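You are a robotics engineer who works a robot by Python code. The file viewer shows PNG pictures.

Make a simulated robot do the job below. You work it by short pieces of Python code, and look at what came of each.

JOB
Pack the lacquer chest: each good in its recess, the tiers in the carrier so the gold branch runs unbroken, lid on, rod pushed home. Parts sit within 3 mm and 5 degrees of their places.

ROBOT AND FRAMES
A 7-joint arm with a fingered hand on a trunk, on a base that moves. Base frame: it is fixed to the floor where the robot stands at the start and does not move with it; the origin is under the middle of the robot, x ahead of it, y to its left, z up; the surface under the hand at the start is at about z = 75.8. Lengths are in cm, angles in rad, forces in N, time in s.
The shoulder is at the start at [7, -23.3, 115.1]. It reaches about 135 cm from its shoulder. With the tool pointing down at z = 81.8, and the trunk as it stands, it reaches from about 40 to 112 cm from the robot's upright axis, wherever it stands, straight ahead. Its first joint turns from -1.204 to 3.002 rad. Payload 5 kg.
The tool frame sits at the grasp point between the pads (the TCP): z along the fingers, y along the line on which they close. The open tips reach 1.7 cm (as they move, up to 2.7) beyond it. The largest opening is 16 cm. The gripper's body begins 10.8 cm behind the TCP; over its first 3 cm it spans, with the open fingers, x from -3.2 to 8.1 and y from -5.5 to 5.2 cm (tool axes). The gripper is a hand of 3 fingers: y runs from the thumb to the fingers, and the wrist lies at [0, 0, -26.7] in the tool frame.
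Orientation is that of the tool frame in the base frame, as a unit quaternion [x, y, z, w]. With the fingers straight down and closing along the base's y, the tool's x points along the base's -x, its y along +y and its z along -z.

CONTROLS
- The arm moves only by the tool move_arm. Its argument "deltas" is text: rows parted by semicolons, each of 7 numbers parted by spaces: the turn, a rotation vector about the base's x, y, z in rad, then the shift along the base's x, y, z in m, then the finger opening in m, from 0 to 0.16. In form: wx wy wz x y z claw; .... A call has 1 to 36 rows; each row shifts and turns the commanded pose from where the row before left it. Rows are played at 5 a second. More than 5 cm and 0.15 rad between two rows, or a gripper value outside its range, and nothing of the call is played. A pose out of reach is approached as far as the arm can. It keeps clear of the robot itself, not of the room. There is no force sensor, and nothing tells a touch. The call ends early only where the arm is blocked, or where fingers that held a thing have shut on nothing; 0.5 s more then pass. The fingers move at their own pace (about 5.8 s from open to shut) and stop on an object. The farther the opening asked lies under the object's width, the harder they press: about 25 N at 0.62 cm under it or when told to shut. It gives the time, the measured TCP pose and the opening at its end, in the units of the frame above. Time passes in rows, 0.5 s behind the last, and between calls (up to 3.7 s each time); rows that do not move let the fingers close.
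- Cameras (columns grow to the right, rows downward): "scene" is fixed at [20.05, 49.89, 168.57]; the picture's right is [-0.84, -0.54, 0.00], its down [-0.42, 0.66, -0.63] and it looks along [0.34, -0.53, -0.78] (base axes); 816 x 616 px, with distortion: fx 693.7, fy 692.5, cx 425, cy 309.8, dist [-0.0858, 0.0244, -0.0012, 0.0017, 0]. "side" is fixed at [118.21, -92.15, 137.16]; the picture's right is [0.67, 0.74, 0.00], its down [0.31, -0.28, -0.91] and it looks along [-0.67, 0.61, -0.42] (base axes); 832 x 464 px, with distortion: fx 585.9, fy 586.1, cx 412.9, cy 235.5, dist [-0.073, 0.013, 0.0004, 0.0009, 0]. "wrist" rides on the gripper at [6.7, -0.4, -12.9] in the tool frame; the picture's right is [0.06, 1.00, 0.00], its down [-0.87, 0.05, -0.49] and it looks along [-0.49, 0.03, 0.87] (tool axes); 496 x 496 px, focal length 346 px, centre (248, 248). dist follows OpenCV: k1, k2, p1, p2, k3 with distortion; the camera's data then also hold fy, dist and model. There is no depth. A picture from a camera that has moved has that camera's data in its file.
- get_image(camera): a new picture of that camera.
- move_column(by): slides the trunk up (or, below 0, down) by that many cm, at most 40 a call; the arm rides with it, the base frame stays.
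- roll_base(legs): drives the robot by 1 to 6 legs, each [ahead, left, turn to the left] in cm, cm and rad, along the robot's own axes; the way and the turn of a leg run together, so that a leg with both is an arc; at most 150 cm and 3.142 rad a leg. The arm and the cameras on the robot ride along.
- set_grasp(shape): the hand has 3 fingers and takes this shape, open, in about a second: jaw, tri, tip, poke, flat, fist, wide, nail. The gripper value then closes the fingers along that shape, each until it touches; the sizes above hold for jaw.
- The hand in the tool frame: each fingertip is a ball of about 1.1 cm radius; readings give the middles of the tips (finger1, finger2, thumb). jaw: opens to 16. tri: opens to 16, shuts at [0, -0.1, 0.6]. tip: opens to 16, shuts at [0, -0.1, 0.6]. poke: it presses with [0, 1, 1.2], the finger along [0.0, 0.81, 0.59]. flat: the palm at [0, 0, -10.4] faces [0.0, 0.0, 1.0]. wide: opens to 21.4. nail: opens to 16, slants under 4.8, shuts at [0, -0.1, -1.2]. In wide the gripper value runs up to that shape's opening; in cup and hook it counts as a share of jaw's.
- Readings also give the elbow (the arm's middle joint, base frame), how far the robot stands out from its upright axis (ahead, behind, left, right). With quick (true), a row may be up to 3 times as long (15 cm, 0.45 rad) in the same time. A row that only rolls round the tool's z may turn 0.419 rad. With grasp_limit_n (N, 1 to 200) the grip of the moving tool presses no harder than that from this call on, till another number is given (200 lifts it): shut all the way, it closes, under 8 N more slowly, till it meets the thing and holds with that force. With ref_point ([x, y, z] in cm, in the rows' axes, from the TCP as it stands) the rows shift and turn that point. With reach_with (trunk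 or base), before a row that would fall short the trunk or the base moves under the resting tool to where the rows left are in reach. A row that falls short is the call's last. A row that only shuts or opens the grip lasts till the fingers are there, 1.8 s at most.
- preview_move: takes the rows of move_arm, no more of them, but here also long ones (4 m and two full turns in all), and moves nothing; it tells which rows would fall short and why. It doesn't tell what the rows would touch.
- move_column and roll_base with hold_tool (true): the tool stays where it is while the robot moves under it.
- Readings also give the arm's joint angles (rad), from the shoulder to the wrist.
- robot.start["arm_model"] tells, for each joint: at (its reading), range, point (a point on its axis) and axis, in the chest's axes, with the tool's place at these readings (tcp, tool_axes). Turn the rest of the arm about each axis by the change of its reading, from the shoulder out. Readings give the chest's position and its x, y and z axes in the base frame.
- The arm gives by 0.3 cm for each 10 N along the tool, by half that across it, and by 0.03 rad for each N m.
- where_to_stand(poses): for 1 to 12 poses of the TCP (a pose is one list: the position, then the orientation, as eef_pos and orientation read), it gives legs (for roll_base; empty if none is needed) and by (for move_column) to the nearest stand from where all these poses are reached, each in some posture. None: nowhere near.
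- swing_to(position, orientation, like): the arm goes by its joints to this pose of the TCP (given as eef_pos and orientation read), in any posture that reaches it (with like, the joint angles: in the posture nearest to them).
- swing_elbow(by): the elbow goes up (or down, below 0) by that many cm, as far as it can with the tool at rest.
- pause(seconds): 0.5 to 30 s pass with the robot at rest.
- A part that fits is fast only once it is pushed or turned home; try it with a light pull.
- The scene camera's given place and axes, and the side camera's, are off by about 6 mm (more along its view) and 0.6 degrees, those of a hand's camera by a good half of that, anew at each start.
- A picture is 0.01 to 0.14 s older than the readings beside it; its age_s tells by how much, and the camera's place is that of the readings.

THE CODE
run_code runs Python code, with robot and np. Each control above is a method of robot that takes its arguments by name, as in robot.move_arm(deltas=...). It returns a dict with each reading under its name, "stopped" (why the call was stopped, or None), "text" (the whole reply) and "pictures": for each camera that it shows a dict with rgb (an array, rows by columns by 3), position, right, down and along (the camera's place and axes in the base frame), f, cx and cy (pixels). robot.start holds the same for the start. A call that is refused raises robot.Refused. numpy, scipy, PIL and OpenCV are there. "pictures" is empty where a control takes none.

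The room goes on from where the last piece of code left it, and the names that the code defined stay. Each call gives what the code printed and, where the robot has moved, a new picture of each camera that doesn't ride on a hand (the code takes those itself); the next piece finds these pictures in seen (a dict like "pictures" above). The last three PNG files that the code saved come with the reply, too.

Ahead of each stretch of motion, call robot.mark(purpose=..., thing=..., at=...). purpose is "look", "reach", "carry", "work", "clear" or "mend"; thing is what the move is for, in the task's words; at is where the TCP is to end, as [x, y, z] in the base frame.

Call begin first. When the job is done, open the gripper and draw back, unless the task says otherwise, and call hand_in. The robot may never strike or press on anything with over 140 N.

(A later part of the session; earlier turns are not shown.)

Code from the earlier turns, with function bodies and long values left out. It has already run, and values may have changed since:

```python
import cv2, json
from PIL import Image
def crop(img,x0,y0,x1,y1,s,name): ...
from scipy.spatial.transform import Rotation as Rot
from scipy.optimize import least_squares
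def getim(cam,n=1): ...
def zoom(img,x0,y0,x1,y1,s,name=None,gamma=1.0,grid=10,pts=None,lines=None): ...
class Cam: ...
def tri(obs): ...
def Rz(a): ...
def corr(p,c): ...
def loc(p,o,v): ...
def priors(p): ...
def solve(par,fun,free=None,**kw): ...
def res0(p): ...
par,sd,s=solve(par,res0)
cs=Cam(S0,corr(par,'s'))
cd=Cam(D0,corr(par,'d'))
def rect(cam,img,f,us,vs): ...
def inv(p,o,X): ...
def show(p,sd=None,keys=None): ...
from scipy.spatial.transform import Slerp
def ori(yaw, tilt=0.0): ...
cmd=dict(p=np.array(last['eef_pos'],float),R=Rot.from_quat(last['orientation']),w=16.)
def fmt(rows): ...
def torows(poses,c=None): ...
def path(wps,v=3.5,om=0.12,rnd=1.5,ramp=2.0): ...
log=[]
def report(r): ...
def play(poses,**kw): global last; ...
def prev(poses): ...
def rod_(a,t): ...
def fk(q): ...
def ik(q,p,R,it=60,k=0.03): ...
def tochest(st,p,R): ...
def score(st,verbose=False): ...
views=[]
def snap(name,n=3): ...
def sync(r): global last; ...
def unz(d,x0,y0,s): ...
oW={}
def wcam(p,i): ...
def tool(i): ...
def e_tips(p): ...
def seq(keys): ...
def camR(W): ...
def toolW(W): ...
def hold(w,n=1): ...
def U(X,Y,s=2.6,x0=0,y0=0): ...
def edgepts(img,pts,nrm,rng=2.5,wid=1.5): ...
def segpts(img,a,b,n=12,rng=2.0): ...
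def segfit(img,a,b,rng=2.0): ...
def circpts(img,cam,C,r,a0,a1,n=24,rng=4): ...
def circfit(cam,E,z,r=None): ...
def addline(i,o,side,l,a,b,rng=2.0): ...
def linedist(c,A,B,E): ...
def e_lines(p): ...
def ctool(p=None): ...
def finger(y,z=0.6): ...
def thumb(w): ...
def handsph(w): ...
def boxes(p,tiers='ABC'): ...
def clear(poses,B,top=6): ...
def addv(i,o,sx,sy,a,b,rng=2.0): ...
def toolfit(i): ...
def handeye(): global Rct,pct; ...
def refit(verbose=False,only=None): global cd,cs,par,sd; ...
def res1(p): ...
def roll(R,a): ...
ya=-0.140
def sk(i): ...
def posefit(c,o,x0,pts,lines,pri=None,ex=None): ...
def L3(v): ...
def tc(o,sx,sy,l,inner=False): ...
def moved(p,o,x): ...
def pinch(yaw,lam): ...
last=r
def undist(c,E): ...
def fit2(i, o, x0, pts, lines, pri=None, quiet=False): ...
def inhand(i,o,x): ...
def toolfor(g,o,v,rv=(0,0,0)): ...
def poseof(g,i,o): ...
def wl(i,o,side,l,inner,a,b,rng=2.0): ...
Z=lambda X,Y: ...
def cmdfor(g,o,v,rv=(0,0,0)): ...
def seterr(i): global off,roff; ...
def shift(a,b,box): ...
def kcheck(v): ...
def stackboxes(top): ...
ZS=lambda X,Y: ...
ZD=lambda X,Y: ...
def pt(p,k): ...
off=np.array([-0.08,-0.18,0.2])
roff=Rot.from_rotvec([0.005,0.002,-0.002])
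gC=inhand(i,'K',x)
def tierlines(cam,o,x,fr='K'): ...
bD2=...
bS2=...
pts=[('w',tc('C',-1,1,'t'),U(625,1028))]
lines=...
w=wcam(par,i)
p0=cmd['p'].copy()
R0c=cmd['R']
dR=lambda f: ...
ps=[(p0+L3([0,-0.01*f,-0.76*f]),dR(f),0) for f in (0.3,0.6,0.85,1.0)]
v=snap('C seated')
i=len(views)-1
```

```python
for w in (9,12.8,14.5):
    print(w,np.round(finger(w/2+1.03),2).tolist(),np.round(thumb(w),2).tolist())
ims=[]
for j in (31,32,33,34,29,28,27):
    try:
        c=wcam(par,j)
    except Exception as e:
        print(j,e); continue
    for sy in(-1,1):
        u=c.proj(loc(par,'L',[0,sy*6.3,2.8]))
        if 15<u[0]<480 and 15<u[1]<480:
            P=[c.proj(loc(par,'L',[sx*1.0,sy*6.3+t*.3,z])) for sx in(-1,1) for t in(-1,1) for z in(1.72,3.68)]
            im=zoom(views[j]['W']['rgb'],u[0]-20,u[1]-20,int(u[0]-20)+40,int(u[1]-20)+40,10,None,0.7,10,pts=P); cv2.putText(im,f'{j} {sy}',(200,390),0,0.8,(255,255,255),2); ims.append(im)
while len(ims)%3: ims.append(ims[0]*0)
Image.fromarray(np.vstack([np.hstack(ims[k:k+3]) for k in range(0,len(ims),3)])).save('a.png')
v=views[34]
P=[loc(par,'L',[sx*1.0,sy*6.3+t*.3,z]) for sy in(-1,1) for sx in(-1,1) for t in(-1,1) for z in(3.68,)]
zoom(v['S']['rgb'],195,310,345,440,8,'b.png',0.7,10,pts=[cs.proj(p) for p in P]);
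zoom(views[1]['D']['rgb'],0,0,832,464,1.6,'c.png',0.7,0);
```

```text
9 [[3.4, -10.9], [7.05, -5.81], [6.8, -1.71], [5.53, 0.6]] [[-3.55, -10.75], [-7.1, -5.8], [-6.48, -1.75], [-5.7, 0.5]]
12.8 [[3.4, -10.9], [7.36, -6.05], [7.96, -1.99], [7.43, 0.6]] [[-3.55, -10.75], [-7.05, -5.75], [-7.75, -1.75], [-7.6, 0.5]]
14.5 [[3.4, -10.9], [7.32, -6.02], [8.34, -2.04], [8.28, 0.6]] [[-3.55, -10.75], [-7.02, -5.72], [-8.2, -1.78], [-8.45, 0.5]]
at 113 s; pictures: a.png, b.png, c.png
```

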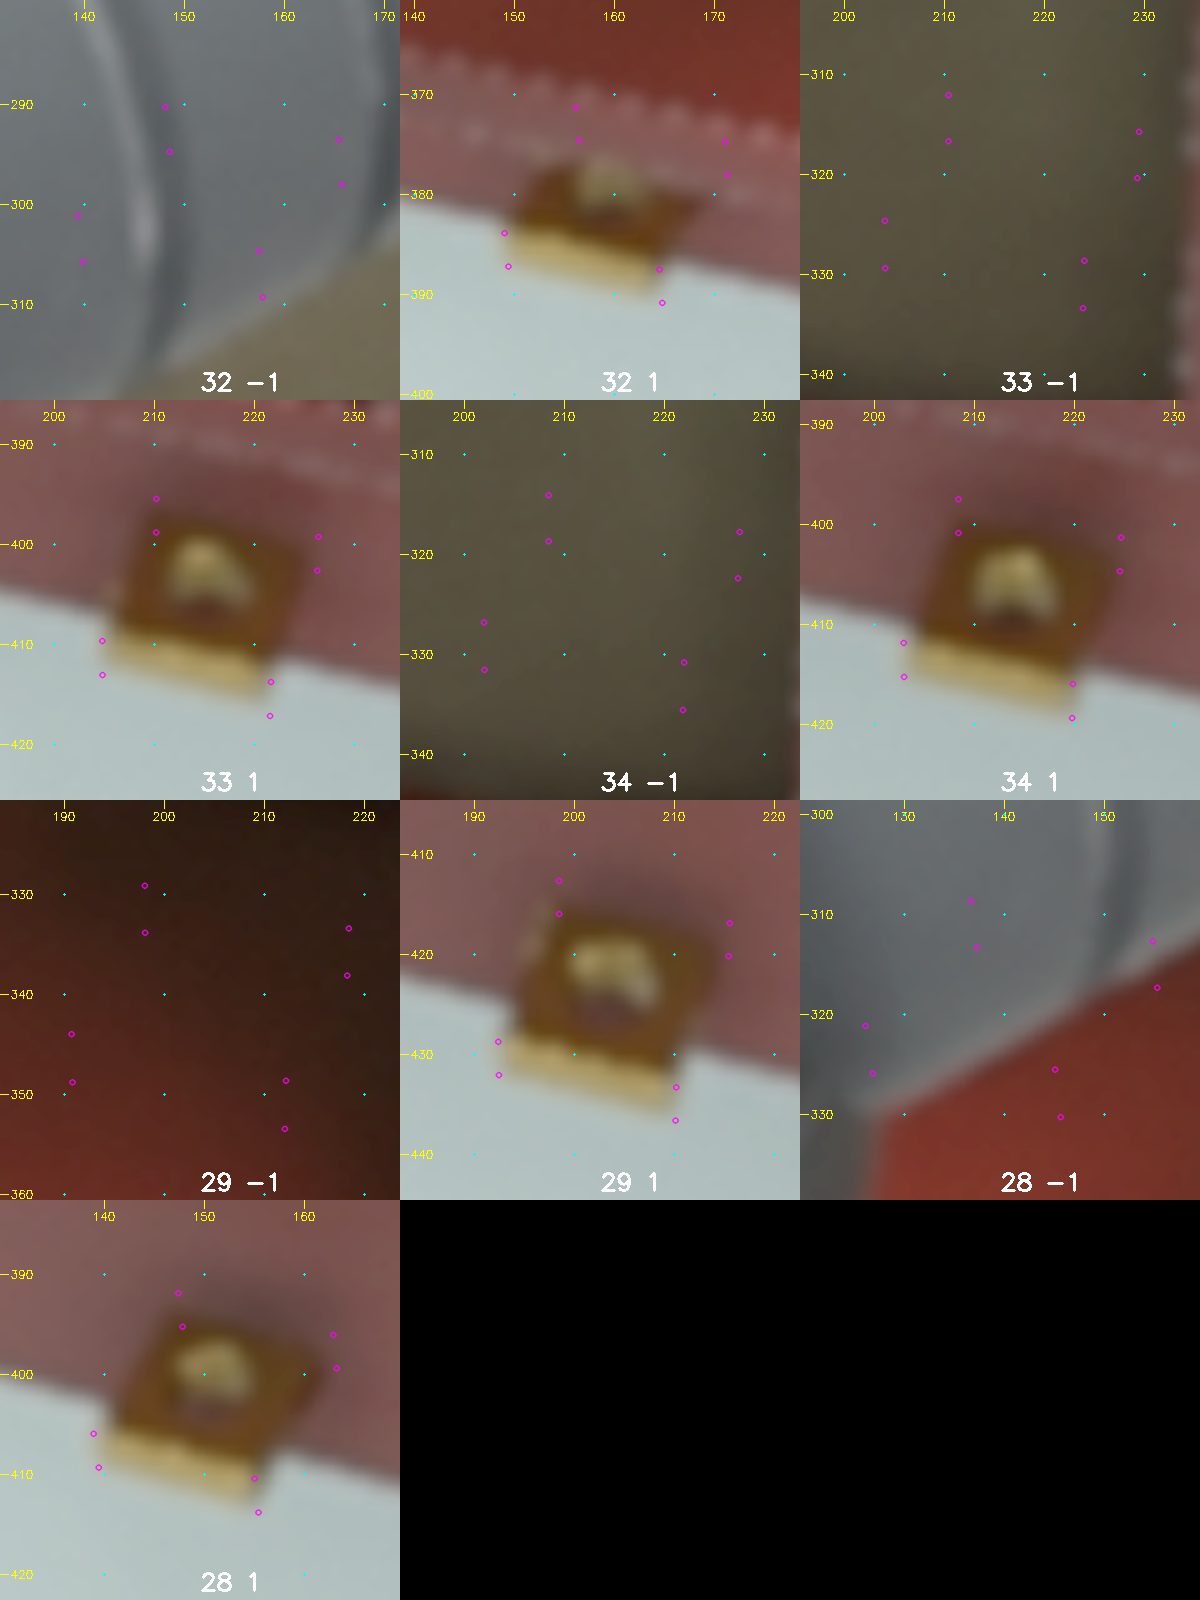

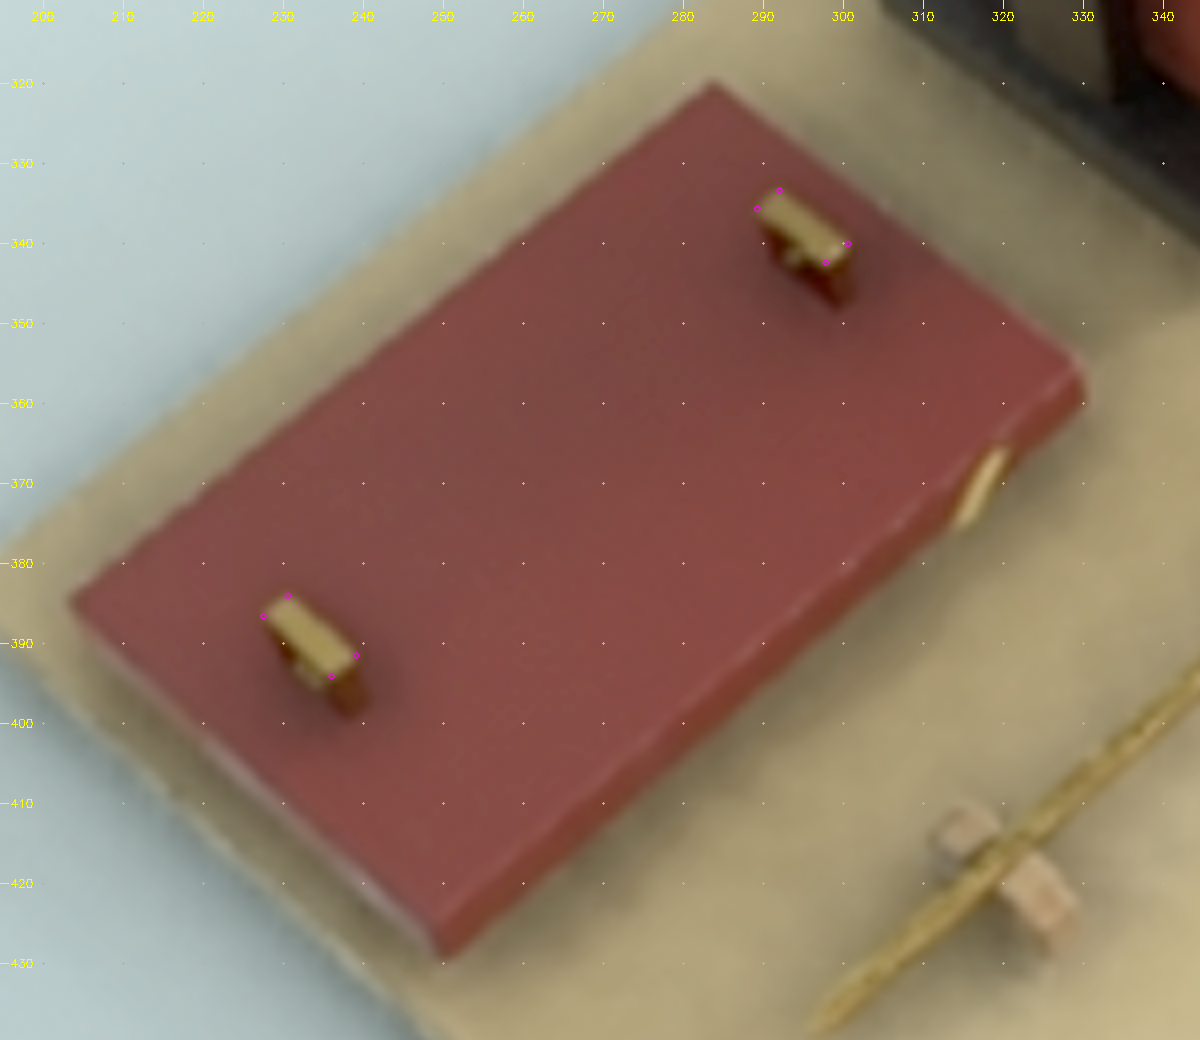

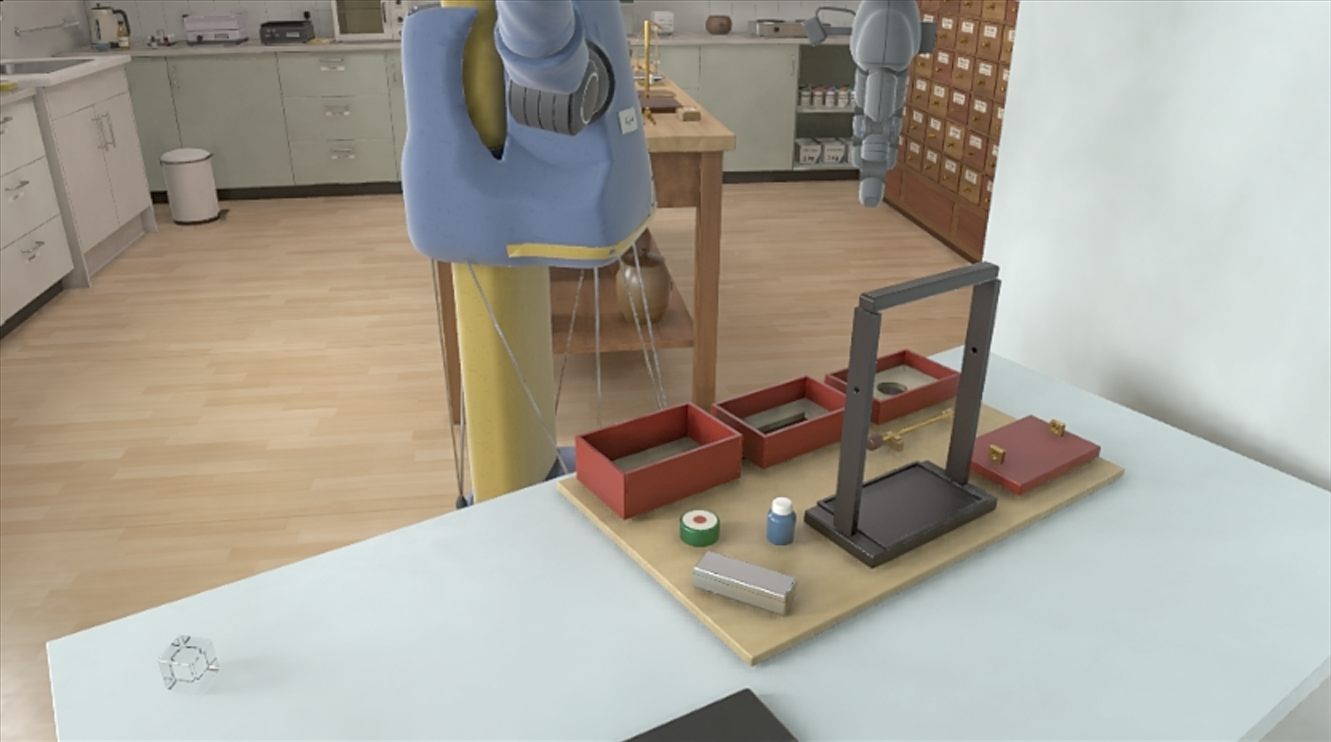

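```python
Kp=lambda x,y,z: loc(par,'K',[x,y,z])
Lp=lambda x,y,z: loc(par,'L',[x,y,z])
Rc=cmd['R']; RL=ori(ya,0.15)
sl=Slerp([0,1],Rot.concatenate([Rc,RL]))
p0=cmd['p'].copy()
rel=[(p0+np.array([0,0,.15]),Rc,0.9),(p0+np.array([0,0,.3]),Rc,1.5),(p0+np.array([0,0,.3]),Rc,1.7)]
save=dict(cmd); cmd.update(p=rel[-1][0],w=1.7)
ps1=path([(Kp(-5.45,0.25,18.9),Rc,1.9,1.3),(Kp(-9.5,1.5,20.6),sl(0.04),3.0,2.0),(Kp(-12.0,9,20),sl(0.3),6.0),(Kp(-9.0,19,16),sl(0.68),10.2),(Kp(-3.0,22.8,11),sl(0.95),13.5),(Lp(-0.3,0.1,7.5),RL,15.0,2.0)],v=3.0)
B=boxes(par,tiers=''); B.update(stackboxes(16.4))
clear(ps1[4:],B)
cmd.update(save)
print(len(ps1)); prev((rel+ps1)[:36])
for q in ps1[:7]: print(inv(par,'K',q[0]),q[2])
```

```text
24 rows [('bar', (0.53, 0, [0.0, -5.5, -6.0])), ('Sx-1', (1.8, 10, [0.0, -5.2, 0.5])), ('Sy1', (1.8, 10, [0.0, -5.2, 0.5])), ('post1', (3.65, 10, [0.0, -7.1, -5.8])), ('mat', (5.63, 23, [1.5, 8.5, 0.6])), ('Kbase', (5.77, 23, [0.0, -8.7, 0.5]))]
28
every row is in reach
fingertips at the last pose, as now bent (base frame): [[71.0, 14.3, 84.0], [73.9, 13.9, 84.5], [72.1, 11.8, 84.4]]
[-5.343  0.251 15.442] 1.7064816200947122
[-5.363  0.251 16.094] 1.7429525060208346
[-5.405  0.252 17.278] 1.8106589192709006
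[-5.727  0.341 18.489] 1.949895192093357
[-6.861  0.686 19.44 ] 2.2806505140322173
[-8.461  1.29  20.137] 2.7561275164646064
[-9.616  2.303 20.461] 3.296064263583001
at 113 s; pictures: scene, side
```

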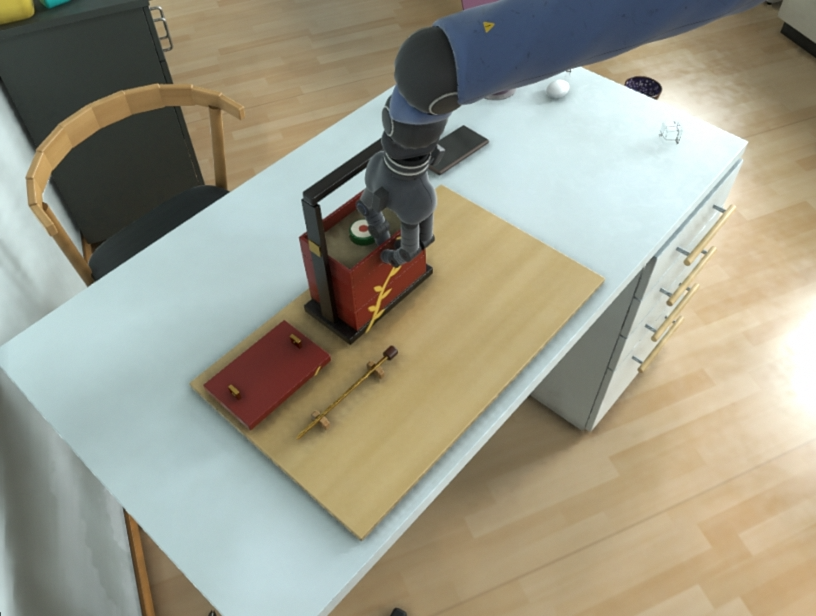

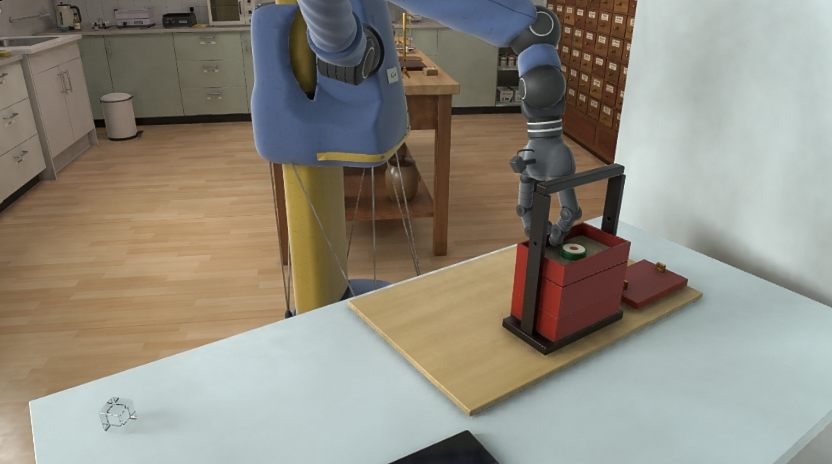

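```python
Rb=roll(Rc,-0.12)
sl=Slerp([0,1],Rot.concatenate([Rb,RL]))
save=dict(cmd); cmd.update(p=rel[-1][0],w=1.7)
ps1=path([(Kp(-5.45,0.25,18.6),Rb,1.9,1.3),(Kp(-9.5,1.2,20.0),sl(0.03),2.8,2.0),(Kp(-12.6,9,20.3),sl(0.3),6.0),(Kp(-9.6,19.3,16.5),sl(0.68),10.2),(Kp(-3.0,22.8,11),sl(0.95),13.5),(Lp(-0.3,0.1,7.5),RL,15.0,2.0)],v=3.0)
cmd.update(save)
clear(rel+ps1[:6],B); clear(ps1[4:],B)
print((Rb.apply([0,0,1])))
robot.mark(purpose='clear',thing='top tier (with the tin)',at=[float(a) for a in ps1[5][0]])
play(rel+ps1[:6])
robot.mark(purpose='reach',thing='lid',at=[float(a) for a in Lp(0,0,3.6)])
play(ps1[6:])
v=snap('over lid'); i=len(views)-1; print(i); kcheck(v)
zoom(v['W']['rgb'],0,0,496,496,2.6,'a.png',0.7,0)
zoom(v['S']['rgb'],280,180,460,350,7,'b.png',0.7,0)
zoom(v['D']['rgb'],490,190,710,360,6,'c.png',0.7,0);
```

```text
9 rows [('Sx-1', (0.16, 0, [0.0, -1.6, 0.5])), ('bar', (0.85, 6, [0.0, -5.5, -6.0])), ('post-1', (5.07, 0, [7.2, -0.4, -13.8])), ('Sy1', (5.24, 0, [-1.5, 1.5, 0.6])), ('Sy-1', (5.74, 0, [1.5, 1.5, 0.6])), ('Sx1', (6.0, 2, [0.0, -4.3, -3.2]))]
24 rows [('bar', (1.36, 0, [0.0, -5.9, -5.3])), ('Sx-1', (1.96, 0, [0.0, -2.3, 0.5])), ('Sy1', (2.66, 10, [0.0, -5.2, 0.5])), ('post1', (3.67, 23, [0.0, -8.7, 0.5])), ('mat', (5.63, 23, [1.5, 8.5, 0.6])), ('Kbase', (5.77, 23, [0.0, -8.7, 0.5]))]
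[ 0.322 -0.054 -0.945]
t 115.6 stopped None pos [60.75 -7.6  97.14] err [-0.004 -0.274  0.311] rot err [ 0.005 -0.002  0.001] w 2.79 
 tips [[1.6, 2.45, 0.57], [-1.5, 2.32, 0.58], [-0.01, -2.5, 0.51]] q [-0.07, 2.128, -0.133, 1.894, -1.058, 0.147, -0.326] elbow [17.83, -32.13, 144.5] base [-33.62, 18.75, 0.606]
t 120.4 stopped None pos [72.22 12.88 84.94] err [-0.079 -0.273  0.375] rot err [-0.004 -0.004  0.001] w 14.78 
 tips [[1.51, 8.47, 0.65], [-1.47, 8.46, 0.62], [-0.07, -8.72, 0.49]] q [-0.873, 2.3, 0.433, 1.468, -0.986, 0.342, 1.271] elbow [35.04, -11.37, 137.27] base [-33.62, 18.75, 0.606]
35
carrier shift px (array([-3.24,  1.81]), 0.221) (array([-0.77, -0.01]), 0.755) (array([ 0.28, -0.05]), 0.984) (array([8.15, 3.55]), 0.776)
at 120 s; pictures: scene, side, a.png, b.png, c.png
```

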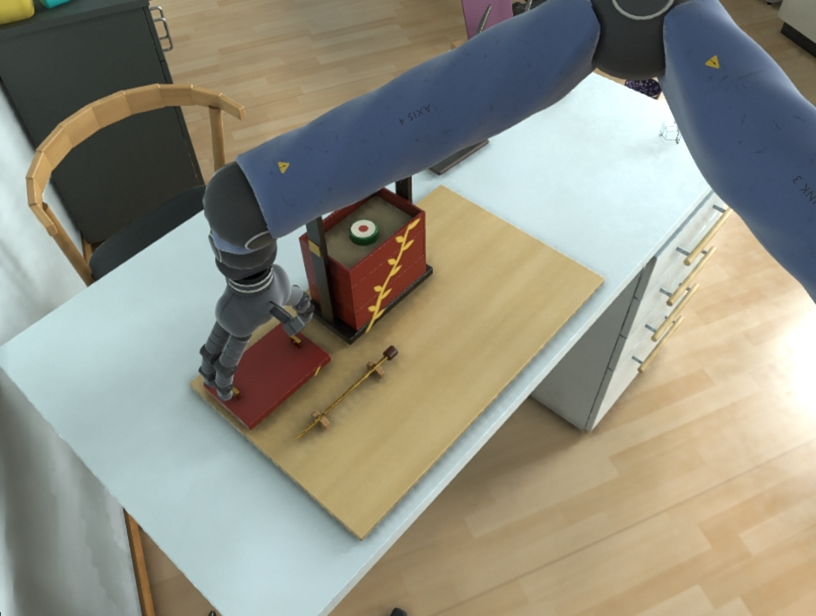

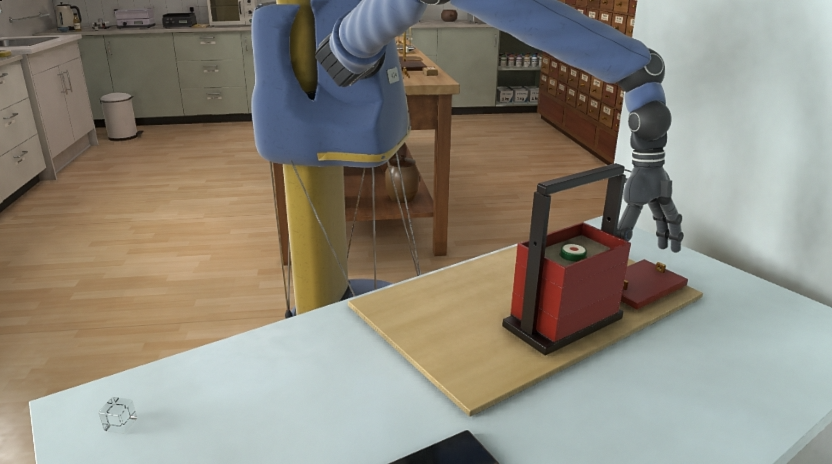

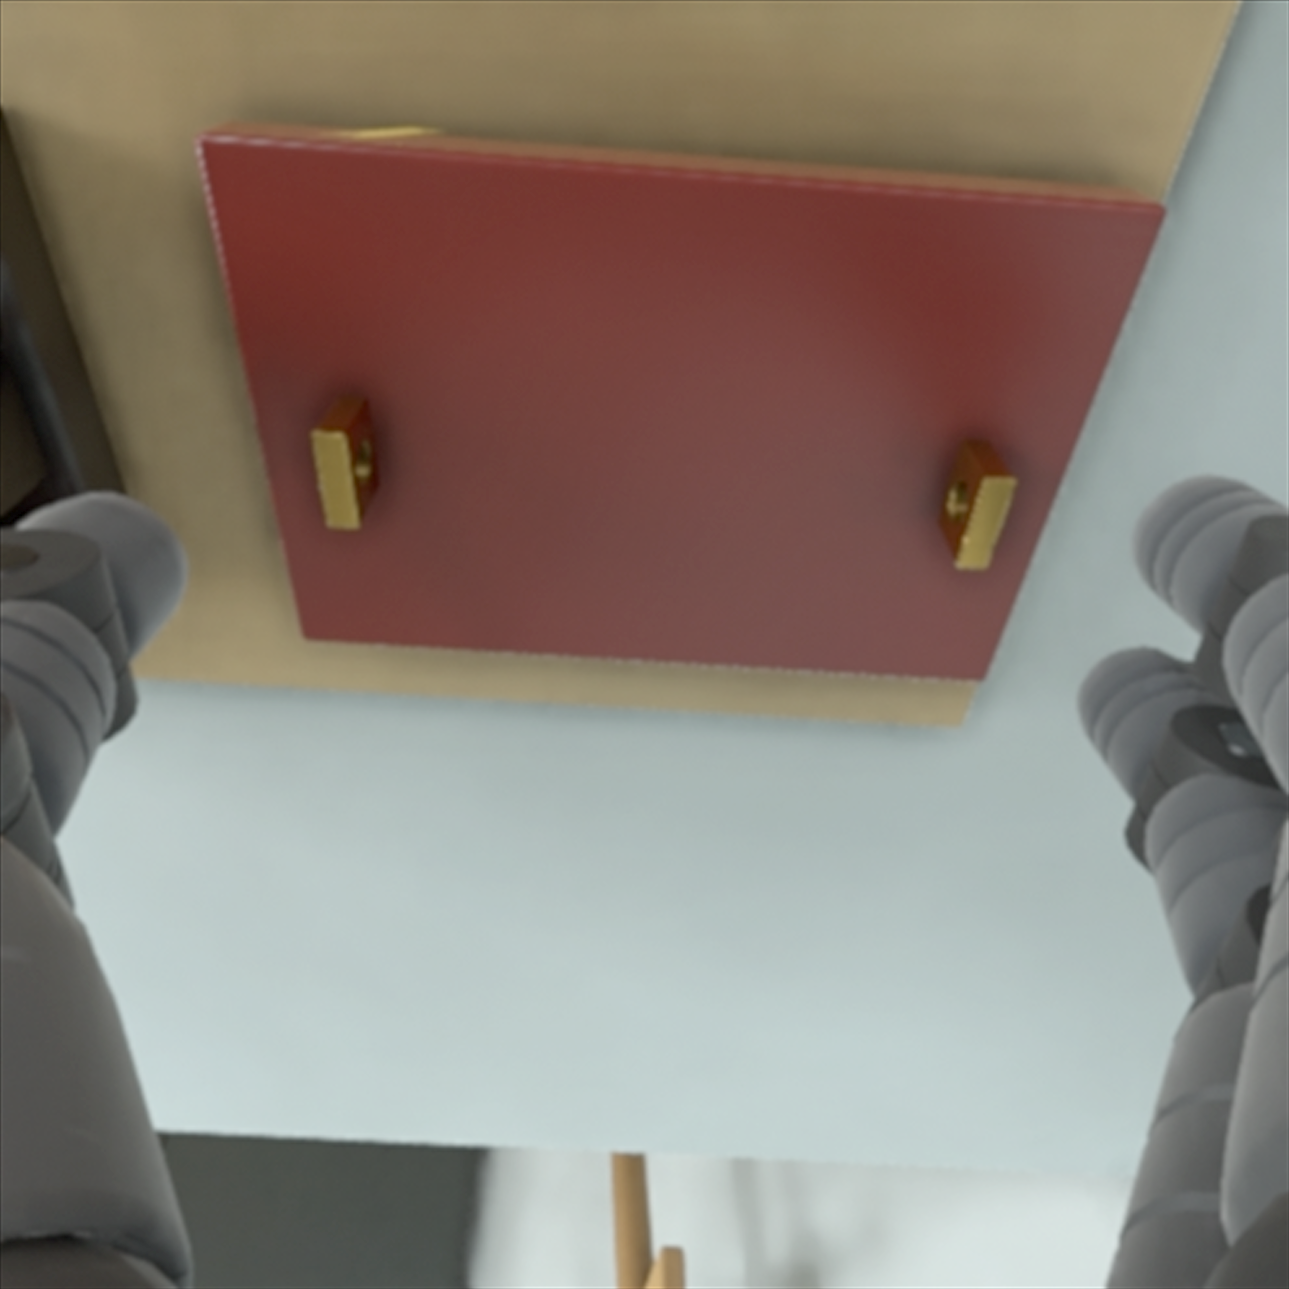

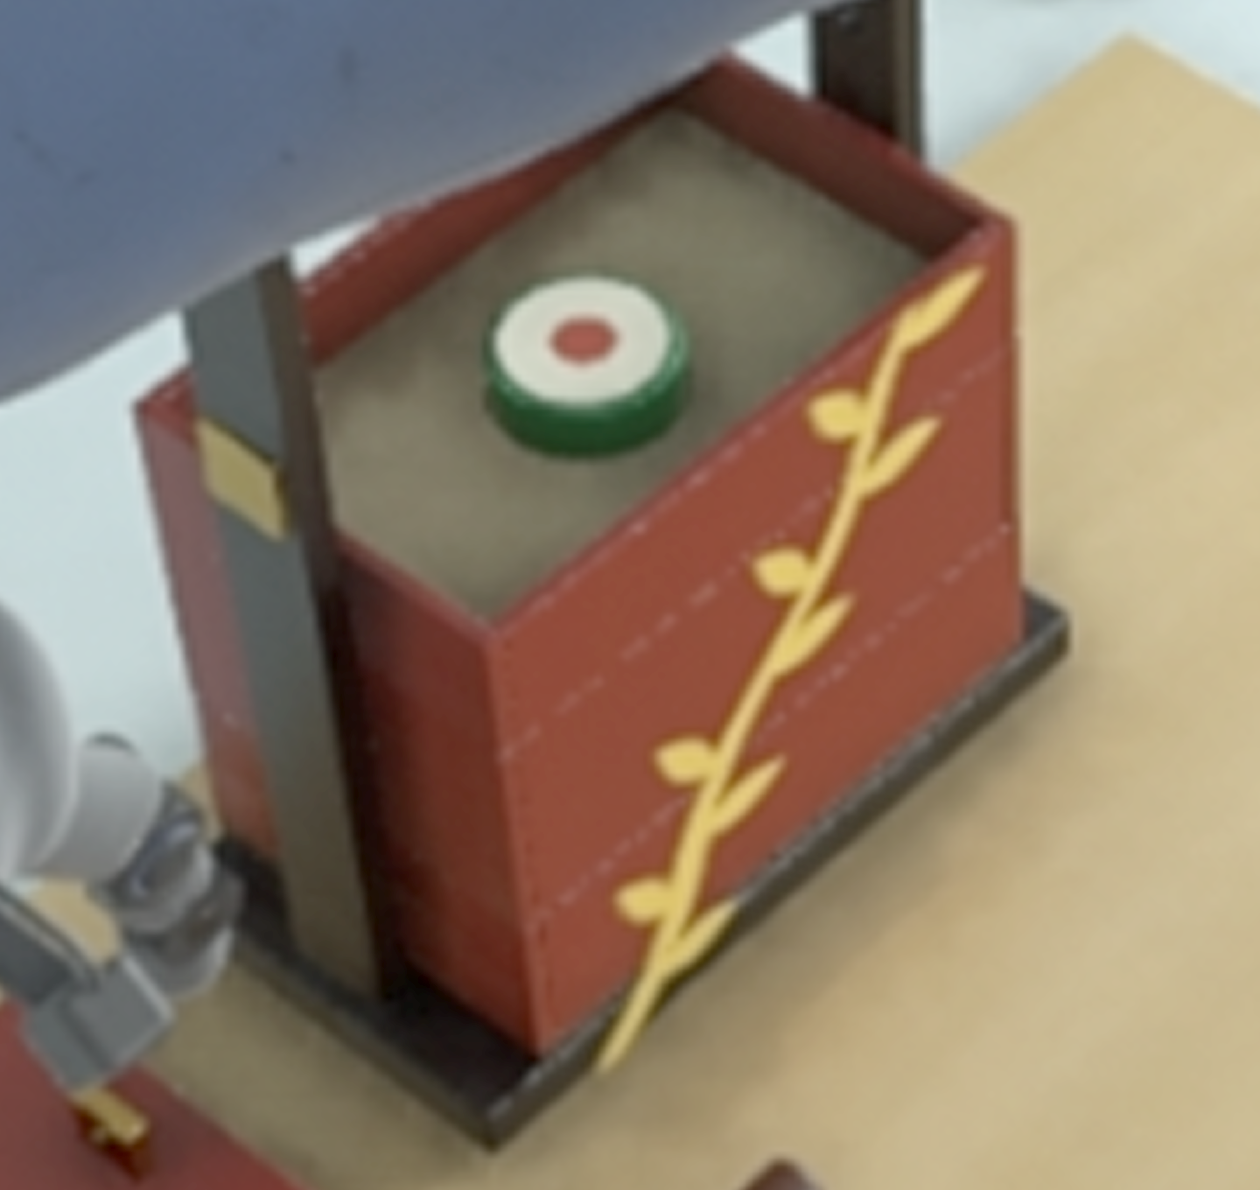

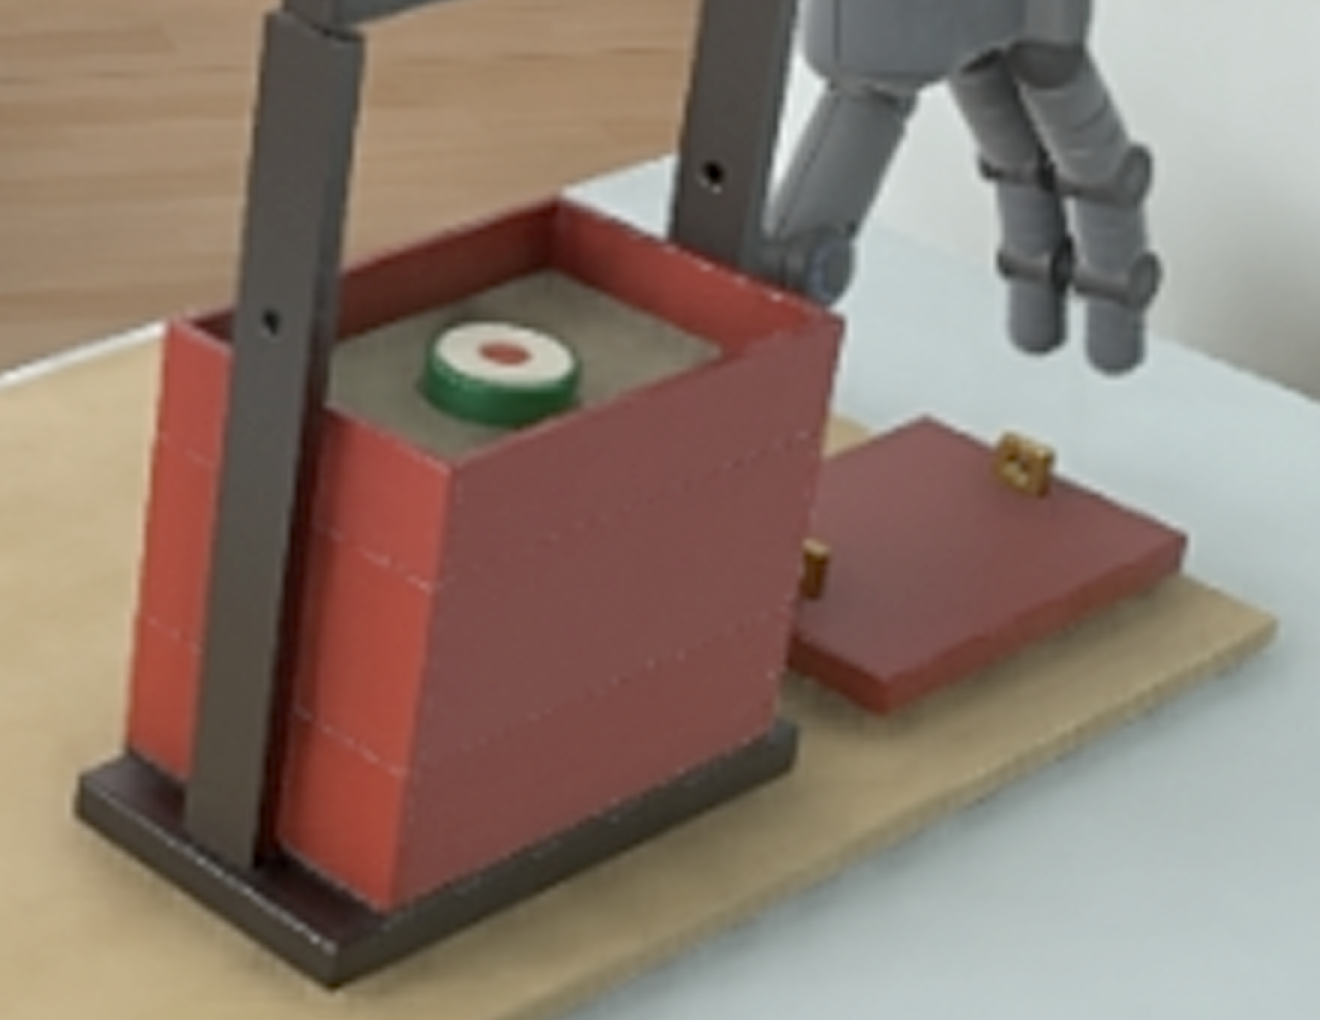

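```python
i=35; v=views[i]
oW[i]=unz({('L',-1,-1,'t'):(199,139),('L',-1,1,'t'):(1166,208),('L',1,1,'t'):(986,682),('L',1,-1,'t'):(304,639),('L',-1,-1,'b'):(223,122),('L',-1,1,'b'):(1135,188),('M',1,1,'t'):(964,726)},0,0,2.6)
for k in sk(i): par.setdefault(k,0.)
w=wcam(par,i)
print({k:np.round(w.proj(pt(par,k))-u,1).tolist() for k,u in oW[i].items()})
refit(only=sk(i)); w=wcam(par,i)
print([round(par[k],4) for k in sk(i)])
print({k:np.round(w.proj(pt(par,k))-u,1).tolist() for k,u in oW[i].items()})
lug={(-1,-1,1):(312,430),(-1,-1,-1):(346,433),(1,-1,1):(327,526),(1,-1,-1):(360,528),(-1,1,-1):(985,476),(-1,1,1):(1017,478),(1,1,-1):(956,567),(1,1,1):(986,569)}
def f(a): return np.concatenate([w.proj(Lp(k[0]*a[0],k[1]*(a[1]+k[2]*a[2]),a[3]))-U(*u) for k,u in lug.items()])
s=least_squares(f,[1,6.3,.3,3.7]); print(s.x,np.round(s.fun,1)); LUG=s.x
# stack rim
for k,us,ud in [((-1,-1),(1016,221),(166,322)),((-1,1),(492,642),(557,197)),((1,1),(133,404),(845,320))]:
    r=tri([(cs,U(*us,7,280,180)),(cd,U(*ud,6,490,190))]); print(k,r, inv(par,'K',r[0] if isinstance(r,tuple) else r))
P,R=toolfit(i)
tips=[P+R.apply(t) for t in last['fingertips']]
im=zoom(v['W']['rgb'],0,150,496,350,2.6,None,0.7,0,pts=[w.proj(t+1.0*np.array([np.cos(a)*np.cos(b),np.sin(a)*np.cos(b),np.sin(b)])) for t in tips for a in np.arange(0,6.28,.3) for b in np.arange(-1.5,.1,.3)]); Image.fromarray(im).save('a.png')
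```

```text
{('L', -1, -1, 't'): [-2.7, -0.7], ('L', -1, 1, 't'): [-2.8, -0.1], ('L', 1, 1, 't'): [-2.6, -1.0], ('L', 1, -1, 't'): [-1.2, -0.0], ('L', -1, -1, 'b'): [-0.3, 1.2], ('L', -1, 1, 'b'): [-2.8, 1.3], ('M', 1, 1, 't'): [-3.1, 0.1]}
rms 0.9796629054362634
35 [-0.089 -0.015  0.06   0.027 -0.982  0.299] [(('L', -1, -1, 't'), array([-1., -1.])), (('L', -1, 1, 't'), array([ 0.3, -0.6])), (('L', 1, 1, 't'), array([-0.5, -0.8])), (('L', 1, -1, 't'), array([0.2, 0.3])), (('L', -1, -1, 'b'), array([1.3, 0.9])), (('L', -1, 1, 'b'), array([0.1, 0.9])), (('M', 1, 1, 't'), array([-1.2,  0.3]))] []
[np.float64(-0.0894), np.float64(-0.0151), np.float64(0.0595), np.float64(0.0), np.float64(-0.001), np.float64(0.0003)]
{('L', -1, -1, 't'): [-1.0, -1.0], ('L', -1, 1, 't'): [0.3, -0.6], ('L', 1, 1, 't'): [-0.5, -0.8], ('L', 1, -1, 't'): [0.2, 0.3], ('L', -1, -1, 'b'): [1.3, 0.9], ('L', -1, 1, 'b'): [0.1, 0.9], ('M', 1, 1, 't'): [-1.2, 0.3]}
[1.019 6.312 0.313 3.612] [-0.1  0.6 -0.1  0.3  0.6  0.4  0.1  0.3  0.1 -0.4  0.5 -0.3 -0.1 -0.4  0.2 -0.5]
(-1, -1) (array([ 62.926, -17.378,  93.328]), [array([ 0.1, -0. ]), array([0.1, 0. ])]) [-5.343 -8.353 16.263]
(-1, 1) (array([65.294, -0.86 , 93.268]), [array([-0.2, -0. ]), array([-0.2,  0. ])]) [-5.298  8.334 16.202]
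(1, 1) (array([76.031, -2.198, 93.247]), [array([0.1, 0. ]), array([ 0.1, -0. ])]) [ 5.521  8.503 16.182]
at 120 s; pictures: a.png
```

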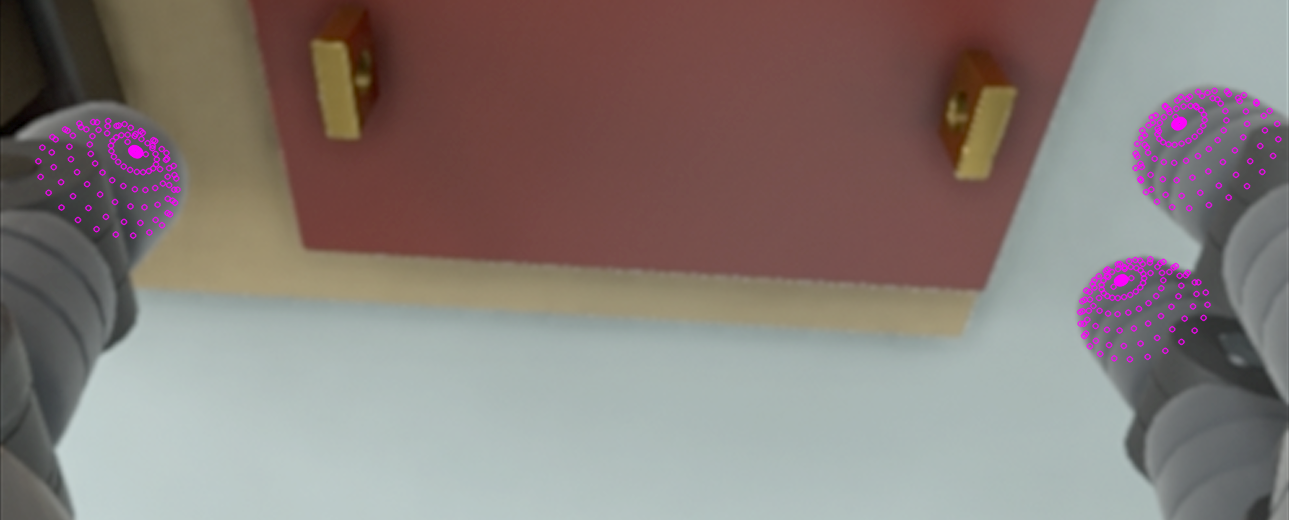

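```python
def f(a):
    T=lambda v: Lp(*(np.array([a[0],a[1],0])+Rot.from_rotvec([0,0,a[2]]).apply(v)))
    r=[w.proj(T([k[1]*par['W']/2,k[2]*par['Ln']/2,a[3] if k[3]=='t' else a[4]]))-u for k,u in oW[35].items() if k[0]=='L']
    r+=[w.proj(T([k[0]*1.01,k[1]*(a[6]+k[2]*.31),a[5]]))-U(*u) for k,u in lug.items()]
    r+=[w.proj(T([k[0]*1.01,k[1]*(a[6]+k[2]*.31),a[3]]))-U(*u) for k,u in {(-1,-1,-1):(369,398),(-1,-1,1):(340,395),(1,-1,-1):(380,486),(-1,1,-1):(961,440),(-1,1,1):(989,442),(1,1,-1):(937,524)}.items()]
    return np.concatenate(r)
s=least_squares(f,[0,0,0,1.7,.4,3.6,6.3]); print(s.x,np.round(s.fun,1)); a=s.x
seterr(35); print(off,roff.as_rotvec())
lidtop=a[3]; lugH=a[5]-a[3]; lugY=a[6]
tgt=Lp(a[0]-0.085,a[1]-0.04,lidtop+2.05)
Rg=roff.inv()*ori(par['La']+a[2],0.15)
ps=path([(tgt-off,Rg,14.2)],v=1.2)
print([np.round(inv(par,'L',q[0]),2) for q in ps])
play(ps)
v=snap('astride lugs'); i=len(views)-1; print(i)
zoom(v['W']['rgb'],0,0,496,496,2.6,'a.png',0.7,0)
zoom(v['S']['rgb'],195,300,345,440,8,'b.png',0.7,0)
zoom(v['D']['rgb'],600,210,720,330,8,'c.png',0.7,0);
```

```text
[ 0.024 -0.004 -0.002  1.803  0.397  3.567  6.334] [-1.5 -0.5  0.8  0.8 -0.5  0.5 -0.4  1.1  1.4  1.1 -0.   1.8 -0.2  0.5 -0.3  0.2  0.4 -0.1 -0.3 -0.1  0.1  0.   0.2  0.1 -0.1 -0.4 -0.  -0.5  0.3 -0.7 -0.5
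 -0.3  0.5 -0.  -0.  -1.5  0.7 -1.5 -0.7 -0.8]
[-0.027 -0.218  0.316] [-0.002 -0.005  0.002]
[array([-0.3 ,  0.1 ,  7.42]), array([-0.27,  0.11,  6.96]), array([-0.21,  0.13,  6.05]), array([-0.15,  0.15,  4.98]), array([-0.1 ,  0.17,  4.07]), array([-0.07,  0.17,  3.62]), array([-0.06,  0.18,  3.54])]
t 122.3 stopped None pos [72.51 13.19 80.92] err [-0.033 -0.006  0.318] rot err [ 0.001 -0.001  0.003] w 14.15 
 tips [[1.52, 8.31, 0.68], [-1.47, 8.03, 0.64], [-0.04, -8.34, 0.61]] q [-0.932, 2.295, 0.438, 1.454, -0.939, 0.326, 1.281] elbow [36.08, -10.76, 135.42] base [-33.62, 18.75, 0.606]
36
at 122 s; pictures: scene, side, a.png, b.png, c.png
```

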